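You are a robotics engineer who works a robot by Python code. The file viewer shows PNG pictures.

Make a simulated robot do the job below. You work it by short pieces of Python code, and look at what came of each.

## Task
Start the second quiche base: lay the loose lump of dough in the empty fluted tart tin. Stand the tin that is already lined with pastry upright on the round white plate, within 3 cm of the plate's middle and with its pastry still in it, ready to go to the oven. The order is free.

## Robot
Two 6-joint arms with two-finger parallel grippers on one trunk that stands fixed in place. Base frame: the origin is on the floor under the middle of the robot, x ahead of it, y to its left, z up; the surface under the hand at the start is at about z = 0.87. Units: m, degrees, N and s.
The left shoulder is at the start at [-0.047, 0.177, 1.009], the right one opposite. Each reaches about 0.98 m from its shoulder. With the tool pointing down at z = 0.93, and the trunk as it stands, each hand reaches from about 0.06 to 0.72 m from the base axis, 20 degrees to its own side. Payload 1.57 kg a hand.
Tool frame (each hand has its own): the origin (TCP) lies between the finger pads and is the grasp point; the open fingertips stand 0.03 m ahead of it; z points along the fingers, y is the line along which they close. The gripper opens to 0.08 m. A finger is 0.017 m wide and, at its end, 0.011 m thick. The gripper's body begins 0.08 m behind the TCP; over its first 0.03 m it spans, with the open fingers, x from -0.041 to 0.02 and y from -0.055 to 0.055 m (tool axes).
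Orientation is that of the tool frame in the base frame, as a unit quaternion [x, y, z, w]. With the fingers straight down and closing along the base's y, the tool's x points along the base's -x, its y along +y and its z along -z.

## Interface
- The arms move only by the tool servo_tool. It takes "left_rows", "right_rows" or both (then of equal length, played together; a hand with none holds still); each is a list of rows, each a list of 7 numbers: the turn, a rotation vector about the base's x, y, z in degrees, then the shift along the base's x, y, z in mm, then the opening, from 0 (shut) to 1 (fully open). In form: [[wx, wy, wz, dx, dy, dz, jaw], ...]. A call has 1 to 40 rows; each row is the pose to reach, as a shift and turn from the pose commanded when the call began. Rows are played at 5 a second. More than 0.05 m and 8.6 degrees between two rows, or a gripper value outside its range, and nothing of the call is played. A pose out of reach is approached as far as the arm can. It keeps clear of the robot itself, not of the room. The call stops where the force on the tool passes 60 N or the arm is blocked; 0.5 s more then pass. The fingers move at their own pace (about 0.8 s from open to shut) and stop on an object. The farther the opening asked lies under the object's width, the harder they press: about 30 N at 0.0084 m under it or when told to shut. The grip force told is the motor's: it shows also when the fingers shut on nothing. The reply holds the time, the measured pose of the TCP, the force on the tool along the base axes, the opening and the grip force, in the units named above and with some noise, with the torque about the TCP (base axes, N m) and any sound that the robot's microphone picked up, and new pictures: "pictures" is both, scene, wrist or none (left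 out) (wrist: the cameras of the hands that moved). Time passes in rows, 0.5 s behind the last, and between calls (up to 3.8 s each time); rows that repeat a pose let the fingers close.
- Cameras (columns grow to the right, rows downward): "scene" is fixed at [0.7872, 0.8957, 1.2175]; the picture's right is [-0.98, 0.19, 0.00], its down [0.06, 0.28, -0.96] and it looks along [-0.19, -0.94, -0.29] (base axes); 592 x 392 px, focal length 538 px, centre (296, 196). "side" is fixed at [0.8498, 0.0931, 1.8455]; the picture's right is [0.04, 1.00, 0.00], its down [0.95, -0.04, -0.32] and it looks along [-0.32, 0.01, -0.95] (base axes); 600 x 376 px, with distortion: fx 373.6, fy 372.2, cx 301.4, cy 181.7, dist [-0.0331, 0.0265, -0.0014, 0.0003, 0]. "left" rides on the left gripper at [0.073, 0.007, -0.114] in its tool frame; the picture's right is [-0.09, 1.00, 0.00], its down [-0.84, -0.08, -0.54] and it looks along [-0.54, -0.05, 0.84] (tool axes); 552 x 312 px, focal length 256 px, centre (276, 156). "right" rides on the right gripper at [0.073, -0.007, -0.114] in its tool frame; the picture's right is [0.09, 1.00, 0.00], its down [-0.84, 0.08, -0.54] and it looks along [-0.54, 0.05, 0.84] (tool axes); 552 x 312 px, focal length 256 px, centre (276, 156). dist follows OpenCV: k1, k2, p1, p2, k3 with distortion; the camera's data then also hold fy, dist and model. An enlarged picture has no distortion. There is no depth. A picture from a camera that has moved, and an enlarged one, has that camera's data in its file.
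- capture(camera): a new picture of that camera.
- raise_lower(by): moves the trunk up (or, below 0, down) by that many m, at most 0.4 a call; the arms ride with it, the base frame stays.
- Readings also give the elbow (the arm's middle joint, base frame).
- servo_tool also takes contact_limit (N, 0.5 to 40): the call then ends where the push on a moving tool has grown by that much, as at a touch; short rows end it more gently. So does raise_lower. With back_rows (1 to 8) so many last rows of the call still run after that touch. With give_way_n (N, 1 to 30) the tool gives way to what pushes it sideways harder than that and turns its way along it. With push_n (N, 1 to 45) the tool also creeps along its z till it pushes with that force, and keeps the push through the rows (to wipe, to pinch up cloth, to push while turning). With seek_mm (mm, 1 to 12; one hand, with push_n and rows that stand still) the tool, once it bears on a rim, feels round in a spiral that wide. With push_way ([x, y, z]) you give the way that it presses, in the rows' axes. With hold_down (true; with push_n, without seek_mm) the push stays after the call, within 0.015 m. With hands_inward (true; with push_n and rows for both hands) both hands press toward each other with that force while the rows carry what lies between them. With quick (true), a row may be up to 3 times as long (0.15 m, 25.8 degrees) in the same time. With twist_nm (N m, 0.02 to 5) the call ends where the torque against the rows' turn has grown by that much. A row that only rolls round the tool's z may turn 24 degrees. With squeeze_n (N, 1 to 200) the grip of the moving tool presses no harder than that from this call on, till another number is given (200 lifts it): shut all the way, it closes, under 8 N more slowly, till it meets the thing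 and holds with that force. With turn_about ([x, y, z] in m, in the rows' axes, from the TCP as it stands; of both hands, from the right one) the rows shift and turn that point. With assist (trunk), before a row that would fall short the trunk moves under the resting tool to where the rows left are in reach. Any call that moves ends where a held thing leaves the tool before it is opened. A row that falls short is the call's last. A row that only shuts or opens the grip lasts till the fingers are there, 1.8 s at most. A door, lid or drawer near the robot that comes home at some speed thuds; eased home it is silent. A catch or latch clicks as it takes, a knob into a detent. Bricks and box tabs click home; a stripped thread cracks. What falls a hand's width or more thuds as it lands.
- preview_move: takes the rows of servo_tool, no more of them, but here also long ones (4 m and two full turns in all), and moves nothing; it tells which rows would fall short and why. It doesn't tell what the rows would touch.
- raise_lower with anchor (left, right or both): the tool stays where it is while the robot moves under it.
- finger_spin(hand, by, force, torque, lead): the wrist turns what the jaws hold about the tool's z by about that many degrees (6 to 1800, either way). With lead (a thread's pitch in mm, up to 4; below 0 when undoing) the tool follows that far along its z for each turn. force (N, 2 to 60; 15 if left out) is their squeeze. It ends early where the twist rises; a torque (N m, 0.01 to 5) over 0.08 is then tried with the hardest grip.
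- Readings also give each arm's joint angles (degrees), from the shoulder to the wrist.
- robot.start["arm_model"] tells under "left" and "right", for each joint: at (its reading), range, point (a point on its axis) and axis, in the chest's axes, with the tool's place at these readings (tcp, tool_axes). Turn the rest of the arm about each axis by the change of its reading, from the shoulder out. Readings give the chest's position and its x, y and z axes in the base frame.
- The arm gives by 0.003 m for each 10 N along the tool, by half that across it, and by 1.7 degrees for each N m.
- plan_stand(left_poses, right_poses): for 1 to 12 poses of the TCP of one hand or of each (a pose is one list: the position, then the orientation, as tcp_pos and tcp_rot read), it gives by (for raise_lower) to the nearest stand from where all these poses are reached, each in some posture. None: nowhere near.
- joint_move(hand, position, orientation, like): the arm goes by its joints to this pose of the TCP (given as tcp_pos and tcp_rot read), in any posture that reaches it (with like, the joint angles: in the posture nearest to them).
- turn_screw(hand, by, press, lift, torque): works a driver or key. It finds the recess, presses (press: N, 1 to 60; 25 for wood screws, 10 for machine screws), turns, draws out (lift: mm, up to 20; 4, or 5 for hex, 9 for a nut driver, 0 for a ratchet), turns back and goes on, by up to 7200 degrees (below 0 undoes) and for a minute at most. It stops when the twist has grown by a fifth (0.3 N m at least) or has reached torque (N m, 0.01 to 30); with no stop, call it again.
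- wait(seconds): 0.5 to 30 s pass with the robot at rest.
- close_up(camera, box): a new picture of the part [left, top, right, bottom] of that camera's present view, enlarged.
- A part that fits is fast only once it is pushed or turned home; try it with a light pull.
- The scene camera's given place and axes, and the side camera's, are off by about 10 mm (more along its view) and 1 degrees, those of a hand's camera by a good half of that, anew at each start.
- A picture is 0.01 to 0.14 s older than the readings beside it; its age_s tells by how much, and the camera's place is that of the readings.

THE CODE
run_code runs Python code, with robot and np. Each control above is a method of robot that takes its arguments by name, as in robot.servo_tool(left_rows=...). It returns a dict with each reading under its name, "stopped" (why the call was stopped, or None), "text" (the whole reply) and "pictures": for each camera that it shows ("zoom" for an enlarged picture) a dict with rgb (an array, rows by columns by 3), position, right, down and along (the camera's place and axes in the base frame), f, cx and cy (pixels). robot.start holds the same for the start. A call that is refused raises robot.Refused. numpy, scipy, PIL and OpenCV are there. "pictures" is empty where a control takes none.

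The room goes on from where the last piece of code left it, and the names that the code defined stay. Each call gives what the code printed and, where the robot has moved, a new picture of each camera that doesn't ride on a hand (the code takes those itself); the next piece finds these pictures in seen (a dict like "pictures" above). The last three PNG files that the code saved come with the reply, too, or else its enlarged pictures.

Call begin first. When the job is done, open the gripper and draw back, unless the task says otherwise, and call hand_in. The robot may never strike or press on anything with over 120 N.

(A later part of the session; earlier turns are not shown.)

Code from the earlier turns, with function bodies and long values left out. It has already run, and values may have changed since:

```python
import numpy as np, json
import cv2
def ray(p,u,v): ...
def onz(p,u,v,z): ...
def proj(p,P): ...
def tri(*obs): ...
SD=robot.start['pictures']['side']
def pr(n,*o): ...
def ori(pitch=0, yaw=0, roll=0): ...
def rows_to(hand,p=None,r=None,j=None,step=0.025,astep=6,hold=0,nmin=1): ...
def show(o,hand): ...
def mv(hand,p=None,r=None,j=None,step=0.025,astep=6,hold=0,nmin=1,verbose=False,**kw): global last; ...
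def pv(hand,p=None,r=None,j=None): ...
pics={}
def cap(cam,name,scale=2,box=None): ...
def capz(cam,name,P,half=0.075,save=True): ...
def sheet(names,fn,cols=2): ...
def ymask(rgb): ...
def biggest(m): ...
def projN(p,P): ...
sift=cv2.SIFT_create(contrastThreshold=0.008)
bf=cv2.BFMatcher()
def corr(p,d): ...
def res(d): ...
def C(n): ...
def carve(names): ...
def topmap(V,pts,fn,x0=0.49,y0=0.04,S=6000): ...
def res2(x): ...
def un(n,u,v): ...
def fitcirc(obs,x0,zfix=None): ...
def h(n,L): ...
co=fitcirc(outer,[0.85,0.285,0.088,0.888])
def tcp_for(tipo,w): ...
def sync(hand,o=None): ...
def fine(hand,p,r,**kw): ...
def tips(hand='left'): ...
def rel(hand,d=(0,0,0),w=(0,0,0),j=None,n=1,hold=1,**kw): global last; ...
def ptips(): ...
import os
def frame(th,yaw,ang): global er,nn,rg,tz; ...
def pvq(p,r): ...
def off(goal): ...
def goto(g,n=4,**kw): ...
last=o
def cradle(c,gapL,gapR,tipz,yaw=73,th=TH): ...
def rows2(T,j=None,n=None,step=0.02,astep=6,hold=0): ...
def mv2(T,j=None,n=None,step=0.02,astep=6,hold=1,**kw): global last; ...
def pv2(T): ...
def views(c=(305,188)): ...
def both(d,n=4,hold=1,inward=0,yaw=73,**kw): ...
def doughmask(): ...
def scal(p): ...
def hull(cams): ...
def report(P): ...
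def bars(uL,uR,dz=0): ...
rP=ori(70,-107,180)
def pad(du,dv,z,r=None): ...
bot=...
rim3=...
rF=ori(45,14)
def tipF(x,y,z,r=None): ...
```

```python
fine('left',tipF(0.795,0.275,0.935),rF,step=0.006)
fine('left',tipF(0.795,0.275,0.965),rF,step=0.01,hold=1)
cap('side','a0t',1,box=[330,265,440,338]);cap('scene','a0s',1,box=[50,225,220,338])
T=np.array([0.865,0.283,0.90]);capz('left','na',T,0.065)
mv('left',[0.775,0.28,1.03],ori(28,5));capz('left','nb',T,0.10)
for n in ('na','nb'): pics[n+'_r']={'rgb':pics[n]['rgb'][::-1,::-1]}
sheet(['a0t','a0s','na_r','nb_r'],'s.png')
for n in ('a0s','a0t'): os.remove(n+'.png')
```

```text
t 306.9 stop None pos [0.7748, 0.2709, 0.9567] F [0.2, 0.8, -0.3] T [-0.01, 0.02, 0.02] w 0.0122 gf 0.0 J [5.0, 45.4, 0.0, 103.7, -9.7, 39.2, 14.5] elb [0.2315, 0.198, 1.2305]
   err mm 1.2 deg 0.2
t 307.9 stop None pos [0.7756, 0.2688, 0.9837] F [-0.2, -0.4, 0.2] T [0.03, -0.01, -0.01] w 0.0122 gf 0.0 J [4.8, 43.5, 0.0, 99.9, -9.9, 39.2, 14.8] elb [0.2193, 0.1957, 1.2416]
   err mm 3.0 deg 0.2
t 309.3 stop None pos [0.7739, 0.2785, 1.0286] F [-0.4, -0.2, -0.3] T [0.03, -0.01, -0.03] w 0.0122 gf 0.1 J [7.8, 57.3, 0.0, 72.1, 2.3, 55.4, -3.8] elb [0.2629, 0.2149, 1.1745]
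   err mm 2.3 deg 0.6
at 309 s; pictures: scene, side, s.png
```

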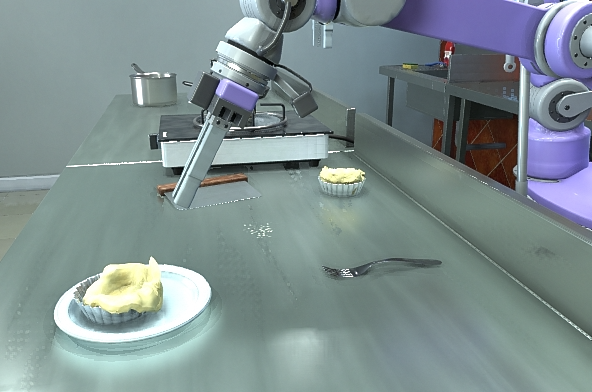

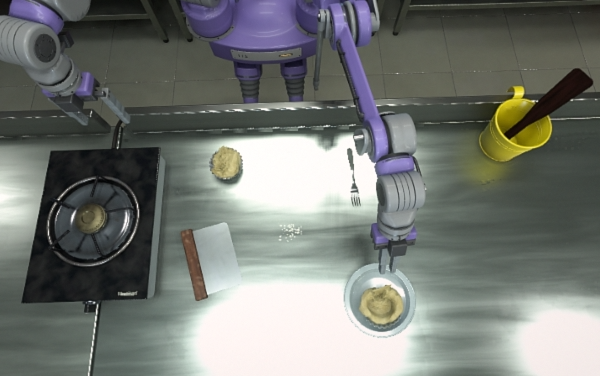

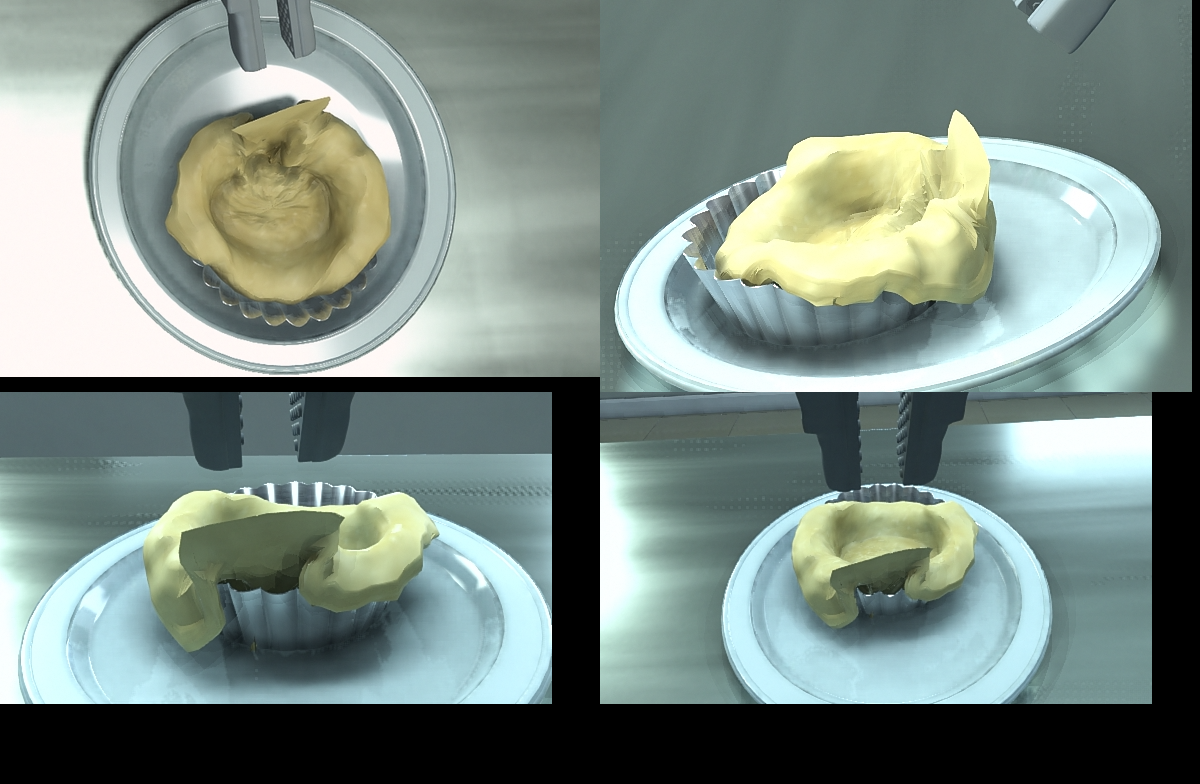

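```python
print(tri((C('na'),*un('na',182,142)[1:]),(C('nb'),*un('nb',231,179)[1:])),tri((C('na'),*un('na',343,124)[1:]),(C('nb'),*un('nb',331,157)[1:])))
rF=ori(41,16)
pv('left',tipF(0.842,0.286,0.898),rF)
fine('left',tipF(0.819,0.281,0.965),rF,step=0.012)
fine('left',tipF(0.821,0.281,0.944),rF,step=0.007,hold=1,contact_limit=3)
cap('scene','a0s',1,box=[60,225,210,325])
fine('left',tipF(0.828,0.283,0.921),rF,step=0.004,hold=1,contact_limit=3)
cap('scene','a1s',1,box=[60,225,210,325]);cap('left','a1',1,box=[150,50,400,191]);cap('side','a1t',1,box=[330,265,440,338])
sheet(['a0s','a1s','a1','a1t'],'s.png')
for n in ('a1','a1s','a0s','a1t'): os.remove(n+'.png')
```

```text
(array([0.8209, 0.3056, 0.9216]), [0.0006009680513171401, 0.0006009680513171462]) (array([0.8316, 0.257 , 0.9238]), [0.0003836670998990139, 0.00038366709989895377])
every row is in reach
t 310.7 stop None pos [0.7993, 0.2751, 0.9881] F [0.2, -0.1, 0.4] T [-0.01, 0.02, -0.01] w 0.0122 gf 0.0 J [5.1, 51.4, 0.0, 90.0, -9.4, 43.3, 15.9] elb [0.2499, 0.2008, 1.2012]
   err mm 1.0 deg 0.4
t 312.0 stop None pos [0.8028, 0.2774, 0.9671] F [-0.1, -0.5, 0.3] T [0.02, 0.0, 0.02] w 0.0122 gf 0.1 J [5.0, 52.9, 0.0, 92.6, -10.1, 43.3, 16.1] elb [0.256, 0.203, 1.1942]
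   err mm 2.0 deg 0.2
t 313.9 stop None pos [0.8096, 0.2771, 0.9435] F [-0.3, -0.7, 0.4] T [-0.04, 0.0, -0.03] w 0.0122 gf 0.1 J [4.9, 55.6, 0.0, 94.5, -10.2, 43.3, 16.2] elb [0.262, 0.1997, 1.1777]
   err mm 0.7 deg 0.2
at 314 s; pictures: scene, side, s.png
```

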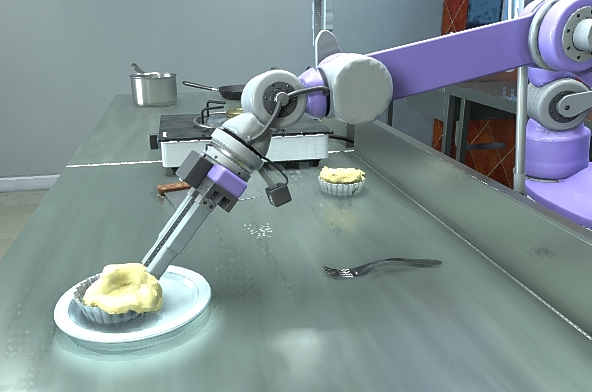

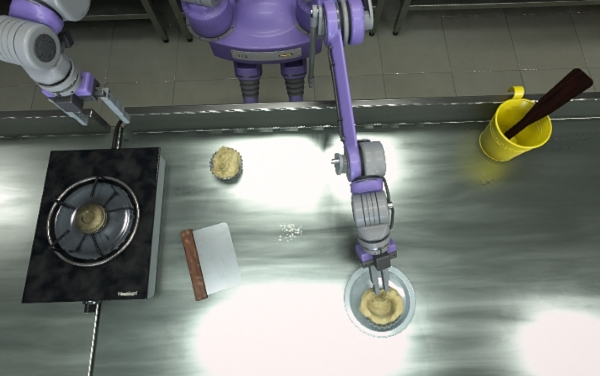

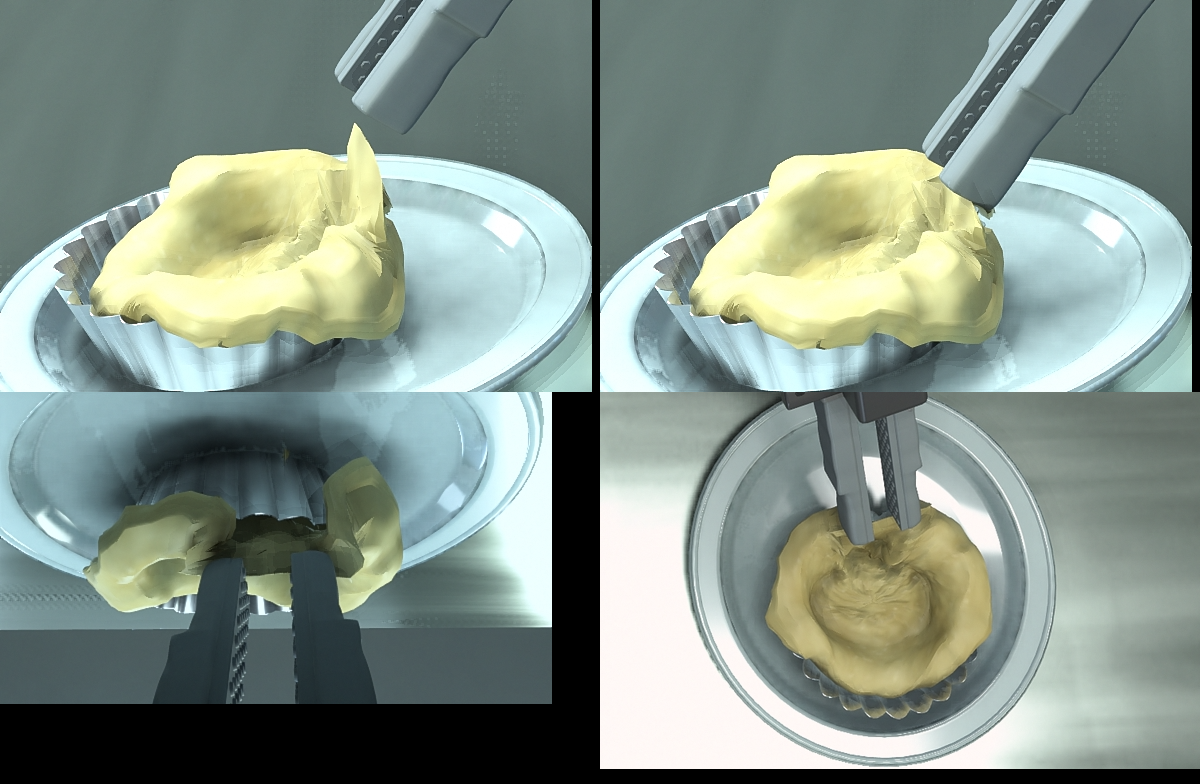

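```python
fine('left',tipF(0.840,0.2855,0.903),rF,step=0.003,hold=1,contact_limit=3.5)
cap('scene','a0s',1,box=[60,225,210,325]);cap('side','a0t',1,box=[330,265,440,338])
p=np.array(last['left_tcp_pos'])
fine('left',p+[-0.014,-0.002,0.0],rF,step=0.002,hold=1,contact_limit=3.5)
cap('scene','a1s',1,box=[60,225,210,325]);cap('side','a1t',1,box=[330,265,440,338])
sheet(['a0s','a0t','a1s','a1t'],'s.png')
for n in ('a0t','a1s','a0s','a1t'): os.remove(n+'.png')
```

```text
t 316.0 stop stopped in row 8 (left hand): the force on the tool changed by as much as was asked; the commanded pose now lies on the row's line, as far along as the tool got pos [0.8172, 0.2793, 0.9314] F [0.4, -0.5, 2.5] T [0.0, 0.0, -0.01] w 0.0121 gf 0.1 J [5.0, 58.7, 0.0, 93.6, -10.1, 43.4, 16.0] elb [0.2685, 0.2021, 1.1618]
   err mm 7.0 deg 0.3
clock: 316.0
left_tcp_pos: [0.8172, 0.2793, 0.9314]
left_tcp_rot: [-0.13, 0.927, 0.051, 0.348]
left_contact_force: [0.4, -0.5, 2.5]
left_wrist_torque: [0.0, 0.0, -0.01]
left_grip_width: 0.0121
left_grasp_force: 0.1
left_joint angles: [5.0, 58.7, 0.0, 93.6, -10.1, 43.4, 16.0]
left_elbow: [0.2685, 0.2021, 1.1618]
right_tcp_pos: [0.4634, -0.3176, 1.1663]
right_tcp_rot: [-0.003, 1.0, 0.001, 0.0]
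right_contact_force: [0.3, 0.1, 0.8]
right_wrist_torque: [-0.01, -0.02, 0.0]
right_grip_width: 0.0799
right_grasp_force: 0.0
right_joint angles: [17.1, 12.7, 0.0, 74.1, 2.1, 83.8, -17.6]
right_elbow: [0.0701, -0.2013, 1.3456]
left joints allow a turn about the tool's z of: [180.0, -150.0]
trunk travel left (down, up): [-0.3, 0.028]
chest position: [-0.0703, -0.0003, 1.0232]
chest axes: [[0.9935, 0.0, -0.1141], [0.0, 1.0, 0.0001], [0.1141, -0.0001, 0.9935]]
stopped in row 8 (left hand): the force on the tool changed by as much as was asked; the commanded pose now lies on the row's line, as far along as the tool got
t 318.1 stop None pos [0.8033, 0.2767, 0.9316] F [0.4, 1.1, 2.0] T [-0.02, -0.05, -0.02] w 0.0122 gf 0.0 J [5.0, 55.0, 0.0, 97.1, -9.6, 43.5, 15.9] elb [0.2605, 0.2014, 1.1839]
   err mm 0.6 deg 0.3
at 318 s; pictures: scene, side, s.png
```

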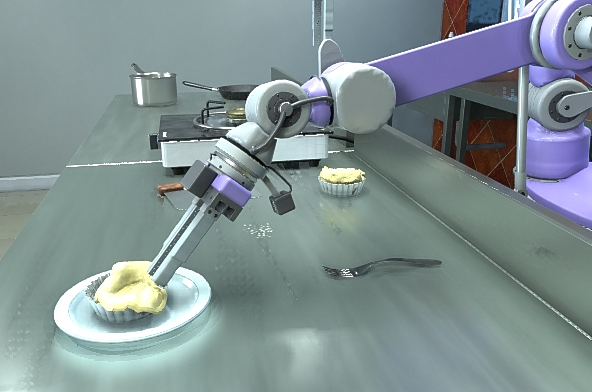

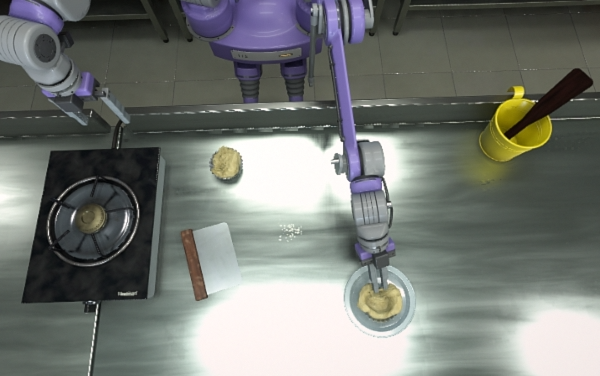

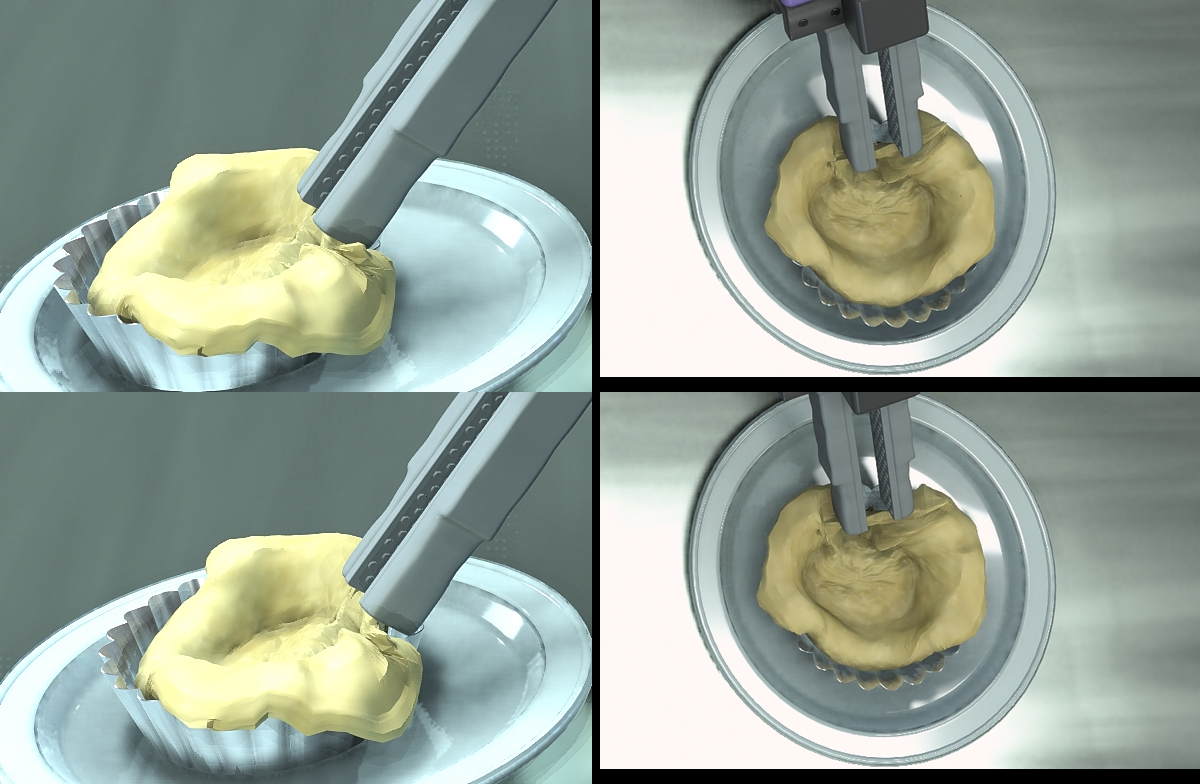

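```python
p=np.array(last['left_tcp_pos'])
fine('left',p+[0.001,0,0.018],rF,step=0.003,hold=0)
fine('left',p+[-0.03,0,0.07],rF,step=0.012,hold=0)
T=np.array([0.85,0.281,0.90])
mv('left',[0.745,0.275,0.985],ori(50,5),j=1);capz('left','xa',T,0.055)
mv('left',[0.765,0.215,0.985],ori(50,40));capz('left','xb',T,0.055)
mv('left',[0.765,0.28,1.04],ori(28,5));capz('left','xc',T,0.10)
mv('left',[0.775,0.335,0.985],ori(50,-28));capz('left','xd',T,0.055)
mv('left',[0.66,0.30,1.06],ori(25,0))
cap('side','xt',1,box=[325,258,440,342]);cap('scene','xs',1,box=[45,235,220,351])
for n in ('xa','xb','xc','xd'): pics[n+'_r']={'rgb':pics[n]['rgb'][::-1,::-1]}
sheet(['xa_r','xb_r','xc_r','xd_r'],'s.png');sheet(['xt','xs'],'s2.png')
for n in ('xt','xs'): os.remove(n+'.png')
```

```text
t 319.9 stop None pos [0.8045, 0.2771, 0.9505] F [-0.1, -0.7, 0.3] T [-0.04, 0.01, -0.03] w 0.0122 gf 0.1 J [5.1, 54.5, 0.0, 93.9, -9.6, 44.0, 15.7] elb [0.2579, 0.2005, 1.1856]
   err mm 1.0 deg 0.6
t 321.4 stop None pos [0.7756, 0.2786, 1.0007] F [-0.5, 0.8, -0.4] T [0.0, -0.01, -0.01] w 0.0122 gf 0.0 J [5.4, 44.9, 0.0, 93.7, -9.2, 43.4, 15.4] elb [0.2263, 0.2008, 1.2329]
   err mm 3.1 deg 0.3
t 322.7 stop None pos [0.7454, 0.2738, 0.9838] F [-0.3, -0.5, 0.2] T [-0.01, 0.02, -0.02] w 0.0797 gf 0.0 J [7.9, 37.2, 0.0, 108.3, 5.2, 33.5, -5.3] elb [0.1987, 0.2049, 1.2679]
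   err mm 1.7 deg 0.3
t 324.8 stop None pos [0.7645, 0.2151, 0.9839] F [0.7, -0.4, 0.3] T [-0.02, 0.01, -0.02] w 0.0797 gf 0.2 J [-6.1, 47.1, 0.0, 99.4, -44.4, 53.2, 63.8] elb [0.2352, 0.1492, 1.224]
   err mm 1.2 deg 0.3
t 326.8 stop None pos [0.7657, 0.2789, 1.0384] F [1.0, 0.6, -0.6] T [-0.03, 0.01, -0.05] w 0.0797 gf 0.1 J [8.1, 53.4, 0.0, 74.3, 3.0, 55.4, -3.8] elb [0.2567, 0.2146, 1.1912]
   err mm 2.1 deg 0.2
t 328.7 stop None pos [0.7748, 0.3346, 0.9825] F [0.2, 0.1, 0.1] T [0.02, -0.02, 0.0] w 0.0797 gf 0.1 J [20.1, 53.3, 0.0, 94.9, 46.9, 54.6, -65.4] elb [0.239, 0.271, 1.1937]
   err mm 2.5 deg 0.4
t 330.5 stop None pos [0.6602, 0.3004, 1.0602] F [-0.2, 0.0, 0.8] T [-0.02, 0.02, 0.01] w 0.0797 gf 0.1 J [12.1, 30.0, 0.0, 88.5, 7.4, 59.0, -14.1] elb [0.157, 0.2117, 1.2955]
   err mm 0.5 deg 0.2
at 330 s; pictures: scene, side, s.png, s2.png
```

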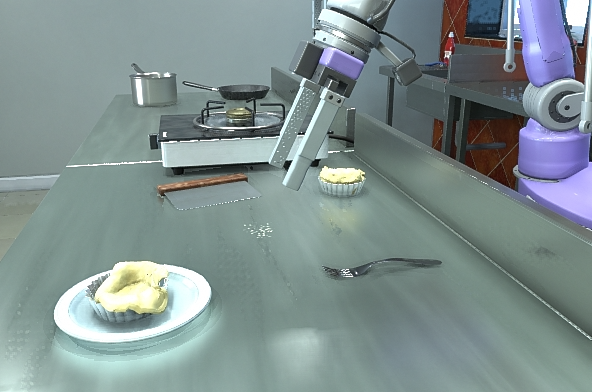

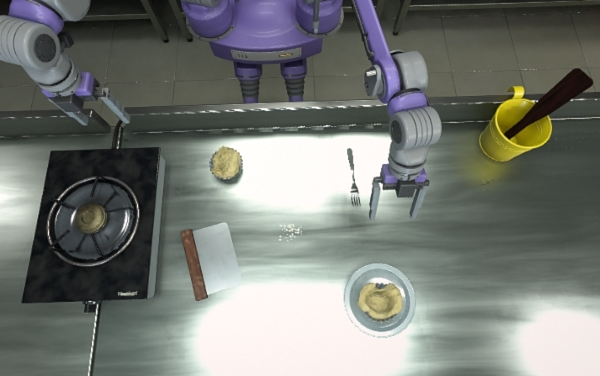

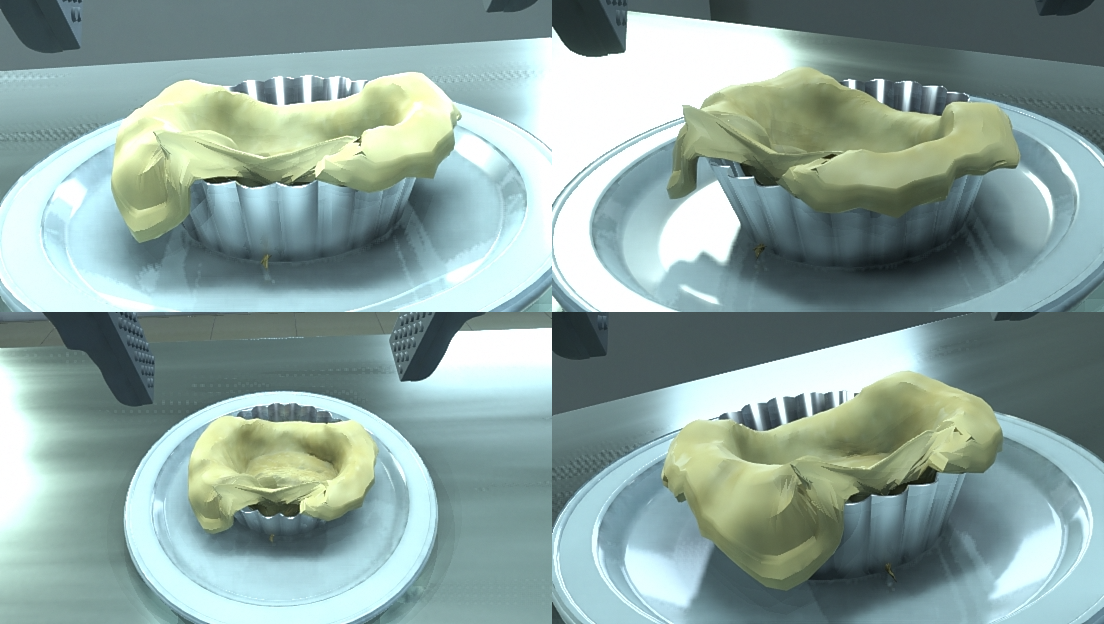

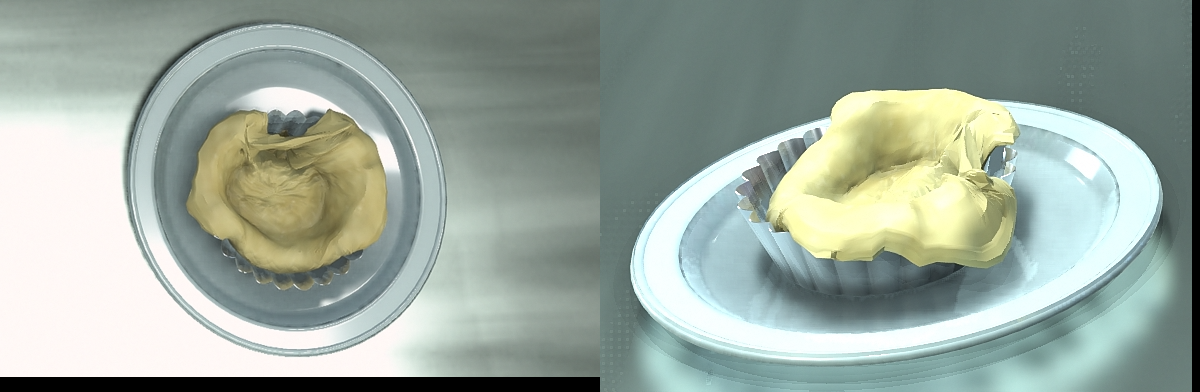

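```python
bot=[un('xa',*q) for q in [(195,238),(240,258),(300,262),(350,254),(398,228)]]+[un('xb',*q) for q in [(200,238),(250,260),(310,266),(365,256),(410,228)]]
rim4=[un('xa',*q) for q in [(305,75),(255,80),(345,78),(222,183),(255,186),(298,185)]]+[un('xb',*q) for q in [(330,79),(385,84),(175,177),(215,185)]]+[un('xd',*q) for q in [(335,184),(370,172),(200,93),(260,82)]]+[un('xc',*q) for q in [(286,92),(272,204)]]
cr4=fitcirc(rim4,[0.85,0.282,0.048,0.905])
pl=[un('xc',*q) for q in [(124,200),(150,130),(220,88),(290,79),(370,103),(425,160),(438,210),(410,280),(160,285)]]+[un('xa',*q) for q in [(40,157),(120,122),(470,108),(535,135)]]+[un('xb',*q) for q in [(30,170),(100,124),(450,105),(520,135)]]
cp4=fitcirc(pl,[0.85,0.282,0.089],zfix=0.8905)
print('offset mm',(cr4[:2]-cp4[:2])*1000,'plate moved mm',(cp4[:2]-co[:2])*1000)
Tf=np.array([0.852,0.281,0.893])
mv('left',[0.745,0.25,1.07],ori(18,15));capz('left','ya',Tf,0.045)
mv('left',[0.745,0.31,1.07],ori(18,-12));capz('left','yb',Tf,0.045)
mv('left',[0.75,0.28,1.03],ori(22,3));capz('left','yc',Tf,0.045)
ft={}
for n in ('ya','yb','yc'):
    g=cv2.cvtColor(pics[n]['rgb'],cv2.COLOR_RGB2GRAY);g=cv2.createCLAHE(4,(4,4)).apply(cv2.GaussianBlur(g,(0,0),1))
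    ft[n]=sift.detectAndCompute(g,cv2.erode(biggest(ymask(pics[n]['rgb'])).astype(np.uint8),np.ones((9,9))))
PP=[]
for a_,b_ in (('ya','yb'),('ya','yc'),('yb','yc')):
    for m1,m2 in bf.knnMatch(ft[a_][1],ft[b_][1],k=2):
        if m1.distance<0.75*m2.distance:
            X,e=tri((C(a_),*ft[a_][0][m1.queryIdx].pt),(C(b_),*ft[b_][0][m1.trainIdx].pt))
            if e[0]<0.0012: PP.append([np.hypot(*(X[:2]-cr4[:2])),*X])
PP=np.array(PP);print(len(PP));print(PP[np.argsort(PP[:,0])][:25])
for n in ('ya','yb','yc'): pics[n+'_r']={'rgb':pics[n]['rgb'][::-1,::-1]}
sheet(['ya_r','yb_r','yc_r'],'s.png')
```

```text
[0.8551 0.28   0.0474 0.9052] rms mm 0.70
[0.8473 0.2811 0.0879] rms mm 1.11
offset mm [ 7.838  -1.1023] plate moved mm [-4.7156 -0.3245]
t 331.8 stop None pos [0.731, 0.2572, 1.0671] F [0.3, -0.1, 0.0] T [0.0, 0.02, 0.04] w 0.0797 gf 0.1 J [5.7, 59.7, 0.0, 59.7, -1.7, 64.4, 7.4] elb [0.2734, 0.2052, 1.158]
   err mm 16.0 deg 2.8
clock: 331.8
left_tcp_pos: [0.731, 0.2572, 1.0671]
left_tcp_rot: [-0.107, 0.98, 0.018, 0.166]
left_contact_force: [0.3, -0.1, 0.0]
left_wrist_torque: [0.0, 0.02, 0.04]
left_grip_width: 0.0797
left_grasp_force: 0.1
left_joint angles: [5.7, 59.7, 0.0, 59.7, -1.7, 64.4, 7.4]
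left_elbow: [0.2734, 0.2052, 1.158]
left hand out of reach, approached as far as the arm can: row 4 (row 4: the arm is stretched; short by 0.016 m and 3.0 degrees)
right_tcp_pos: [0.4641, -0.3177, 1.1662]
right_tcp_rot: [-0.003, 1.0, 0.001, -0.001]
right_contact_force: [0.5, 0.4, -0.4]
right_wrist_torque: [-0.01, 0.04, -0.02]
right_grip_width: 0.0799
right_grasp_force: 0.1
right_joint angles: [17.1, 12.7, 0.0, 74.1, 2.1, 83.8, -17.6]
right_elbow: [0.0701, -0.2013, 1.3456]
left joints allow a turn about the tool's z of: [180.0, -160.0]
trunk travel left (down, up): [-0.3, 0.028]
chest position: [-0.071, -0.0008, 1.0233]
chest axes: [[0.9934, 0.0, -0.1146], [0.0, 1.0, 0.0001], [0.1146, -0.0001, 0.9934]]
t 332.4 stop None pos [0.7312, 0.2607, 1.0671] F [-0.9, -0.1, -0.1] T [0.01, 0.03, 0.01] w 0.0797 gf 0.1 J [6.0, 59.7, 0.0, 59.8, -1.1, 64.3, 6.0] elb [0.2735, 0.2051, 1.1596]
   err mm 51.3 deg 23.5
clock: 332.4
left_tcp_pos: [0.7312, 0.2607, 1.0671]
left_tcp_rot: [-0.099, 0.981, 0.014, 0.166]
left_contact_force: [-0.9, -0.1, -0.1]
left_wrist_torque: [0.01, 0.03, 0.01]
left_grip_width: 0.0797
left_grasp_force: 0.1
left_joint angles: [6.0, 59.7, 0.0, 59.8, -1.1, 64.3, 6.0]
left_elbow: [0.2735, 0.2051, 1.1596]
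left hand out of reach, approached as far as the arm can: row 1 (row 1: the arm is stretched; short by 0.01 m and 4.0 degrees)
right_tcp_pos: [0.4638, -0.3173, 1.1663]
right_tcp_rot: [-0.003, 1.0, 0.001, -0.001]
right_contact_force: [-0.3, 0.5, 0.7]
right_wrist_torque: [0.02, -0.01, 0.02]
right_grip_width: 0.0799
right_grasp_force: 0.0
right_joint angles: [17.1, 12.7, 0.0, 74.1, 2.1, 83.8, -17.6]
right_elbow: [0.0701, -0.2013, 1.3456]
left joints allow a turn about the tool's z of: [170.0, -160.0]
trunk travel left (down, up): [-0.3, 0.028]
chest position: [-0.0713, -0.0005, 1.0233]
chest axes: [[0.9934, 0.0, -0.1143], [0.0, 1.0, -0.0002], [0.1143, 0.0002, 0.9934]]
t 333.5 stop None pos [0.7492, 0.277, 1.029] F [0.0, -0.4, 0.5] T [-0.02, 0.0, 0.0] w 0.0797 gf 0.1 J [8.0, 54.8, 0.0, 73.5, 2.9, 61.7, -5.4] elb [0.2584, 0.2177, 1.1905]
   err mm 3.3 deg 0.3
312
[[0.0037 0.8565 0.2765 0.8955]
 [0.0046 0.853  0.276  0.8974]
 [0.0074 0.8608 0.2847 0.892 ]
 [0.0077 0.8613 0.2846 0.8913]
 [0.008  0.862  0.2759 0.8906]
 [0.0082 0.8514 0.2727 0.8859]
 [0.0085 0.8472 0.2832 0.8909]
 [0.0087 0.8607 0.2733 0.8922]
 [0.009  0.864  0.2813 0.8883]
 [0.0106 0.8446 0.2798 0.8949]
 [0.0112 0.8645 0.2739 0.8902]
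 [0.0115 0.8436 0.2795 0.8803]
 [0.0127 0.8615 0.2691 0.8905]
 [0.013  0.8681 0.2814 0.8894]
 [0.0134 0.868  0.2764 0.8864]
 [0.0135 0.8562 0.2935 0.8935]
 [0.0137 0.8467 0.2692 0.8958]
 [0.0141 0.8413 0.2825 0.8953]
 [0.0141 0.8678 0.2862 0.8911]
 [0.0146 0.8638 0.2682 0.8884]
 [0.0147 0.8657 0.2902 0.8897]
 [0.0147 0.8431 0.2885 0.8739]
 [0.0152 0.845  0.2687 0.8952]
 [0.0167 0.868  0.2694 0.8858]
 [0.017  0.871  0.286  0.8913]]
at 333 s; pictures: scene, side, s.png
```

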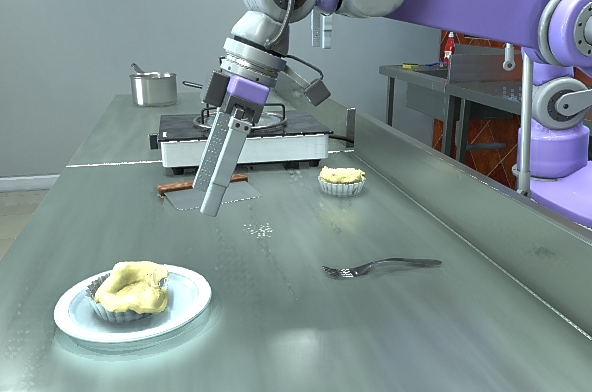

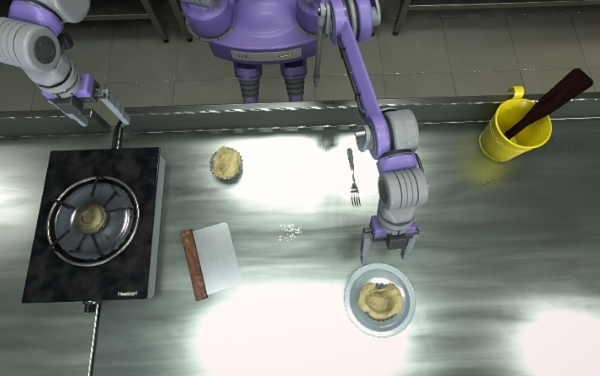

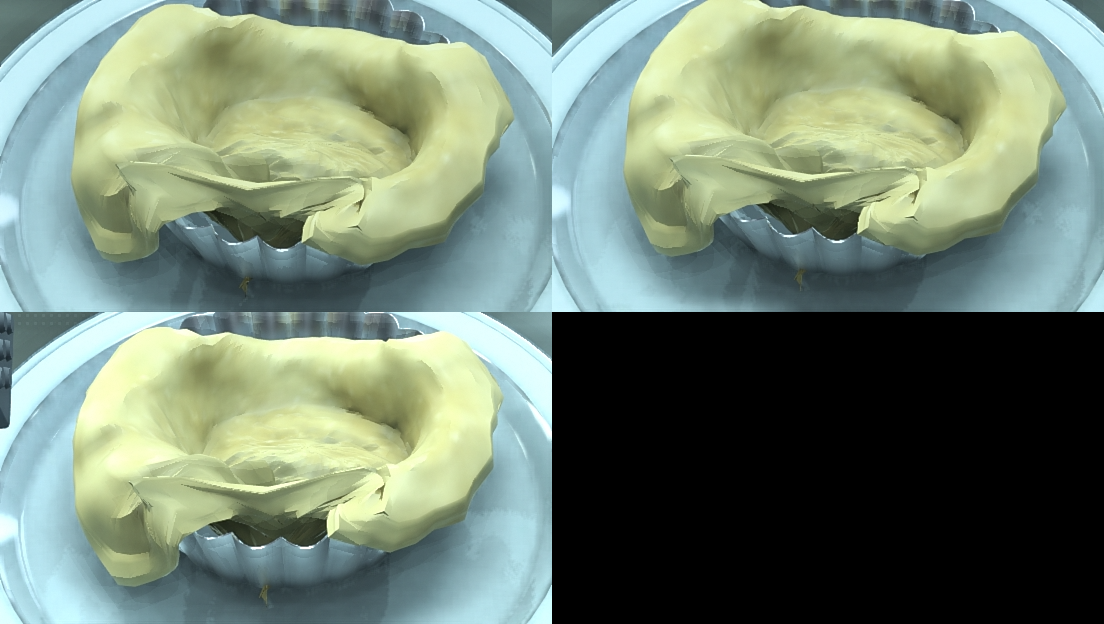

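```python
sync('left')
mv('left',[0.62,0.30,1.08],ori(15,0),j=1)
mv('left',[0.46,0.33,1.15],ori(0))
cap('side','f0',1,box=[170,130,440,345])
o=robot.wait(seconds=10);last=o;show(o,'left');show(o,'right')
cap('side','f1',1,box=[170,130,440,345]);cap('scene','f2',1,box=[40,150,400,380])
a=cap('side','f3',1)
pics['f4']=SD
d=np.abs(cv2.GaussianBlur(pics['f0']['rgb'],(0,0),2).astype(int)-cv2.GaussianBlur(pics['f1']['rgb'],(0,0),2)).max(2);print('max change over 10 s',d.max())
sheet(['f4','f3','f1','f2'],'s.png')
for n in ('f0','f1','f2','f3'): os.remove(n+'.png')
```

```text
t 335.2 stop None pos [0.6203, 0.2994, 1.0809] F [-0.3, 0.1, 0.0] T [0.01, 0.04, -0.01] w 0.0797 gf 0.1 J [12.3, 29.0, 0.0, 83.7, 5.0, 69.1, -13.3] elb [0.1538, 0.2114, 1.302]
   err mm 1.1 deg 0.1
t 337.4 stop None pos [0.4581, 0.3311, 1.1492] F [0.3, 0.5, -0.8] T [-0.04, 0.03, 0.0] w 0.0797 gf 0.1 J [18.8, 11.7, 0.0, 78.4, 2.0, 83.7, -18.9] elb [0.0644, 0.1999, 1.3487]
   err mm 2.3 deg 0.2
t 347.4 stop None pos [0.458, 0.3309, 1.1492] F [-0.7, 0.1, -0.1] T [0.01, -0.01, 0.0] w 0.0797 gf 0.0 J [18.7, 11.7, 0.0, 78.4, 2.0, 83.7, -18.9] elb [0.0644, 0.1999, 1.3487]
t 347.4 stop None pos [0.4625, -0.3183, 1.1652] F [0.2, 0.1, -0.5] T [0.01, -0.03, 0.01] w 0.0799 gf 0.0 J [17.1, 12.5, 0.0, 75.0, 2.0, 84.0, -17.6] elb [0.0701, -0.1972, 1.3474]
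max change over 10 s 6
at 347 s; pictures: scene, side, s.png
```

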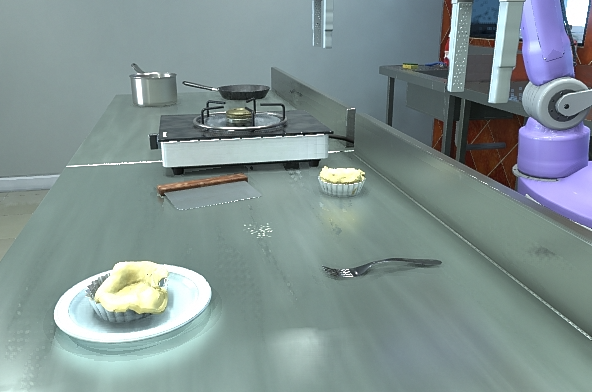

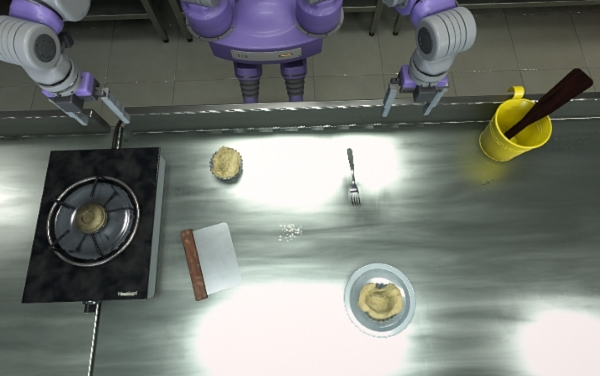

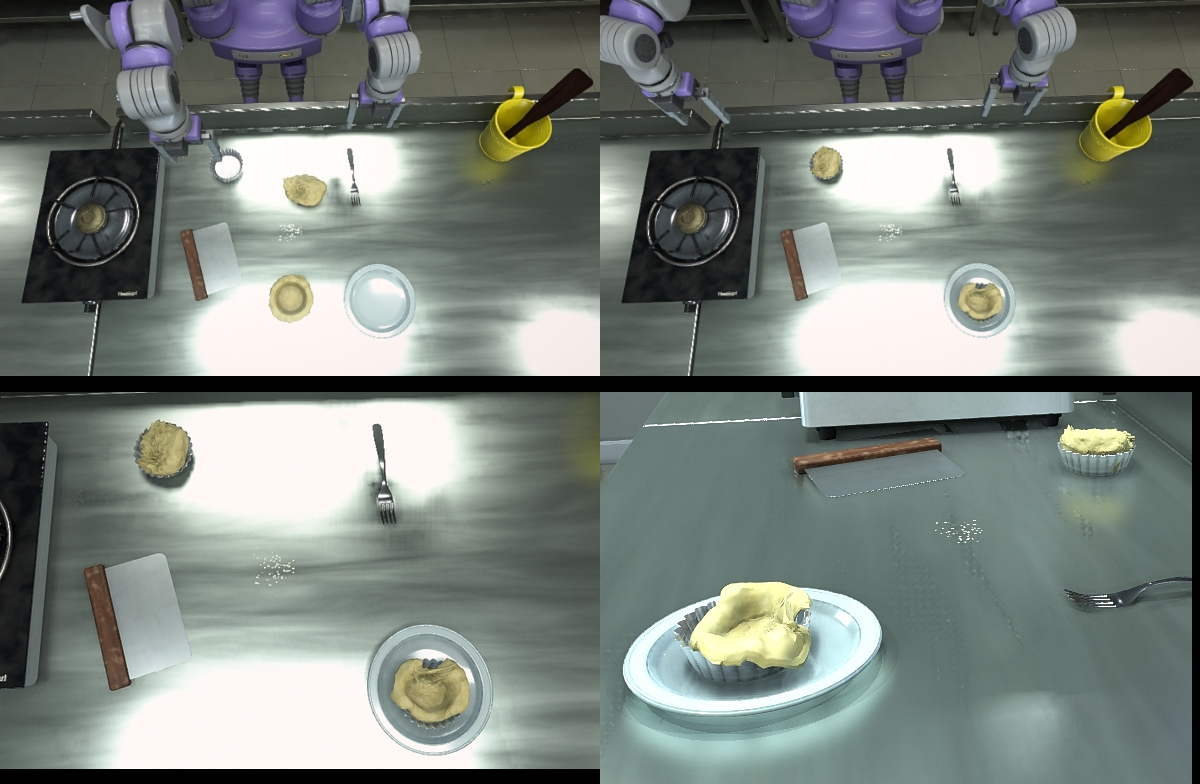

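Request:
hand_in()

```text
Handed in.
```

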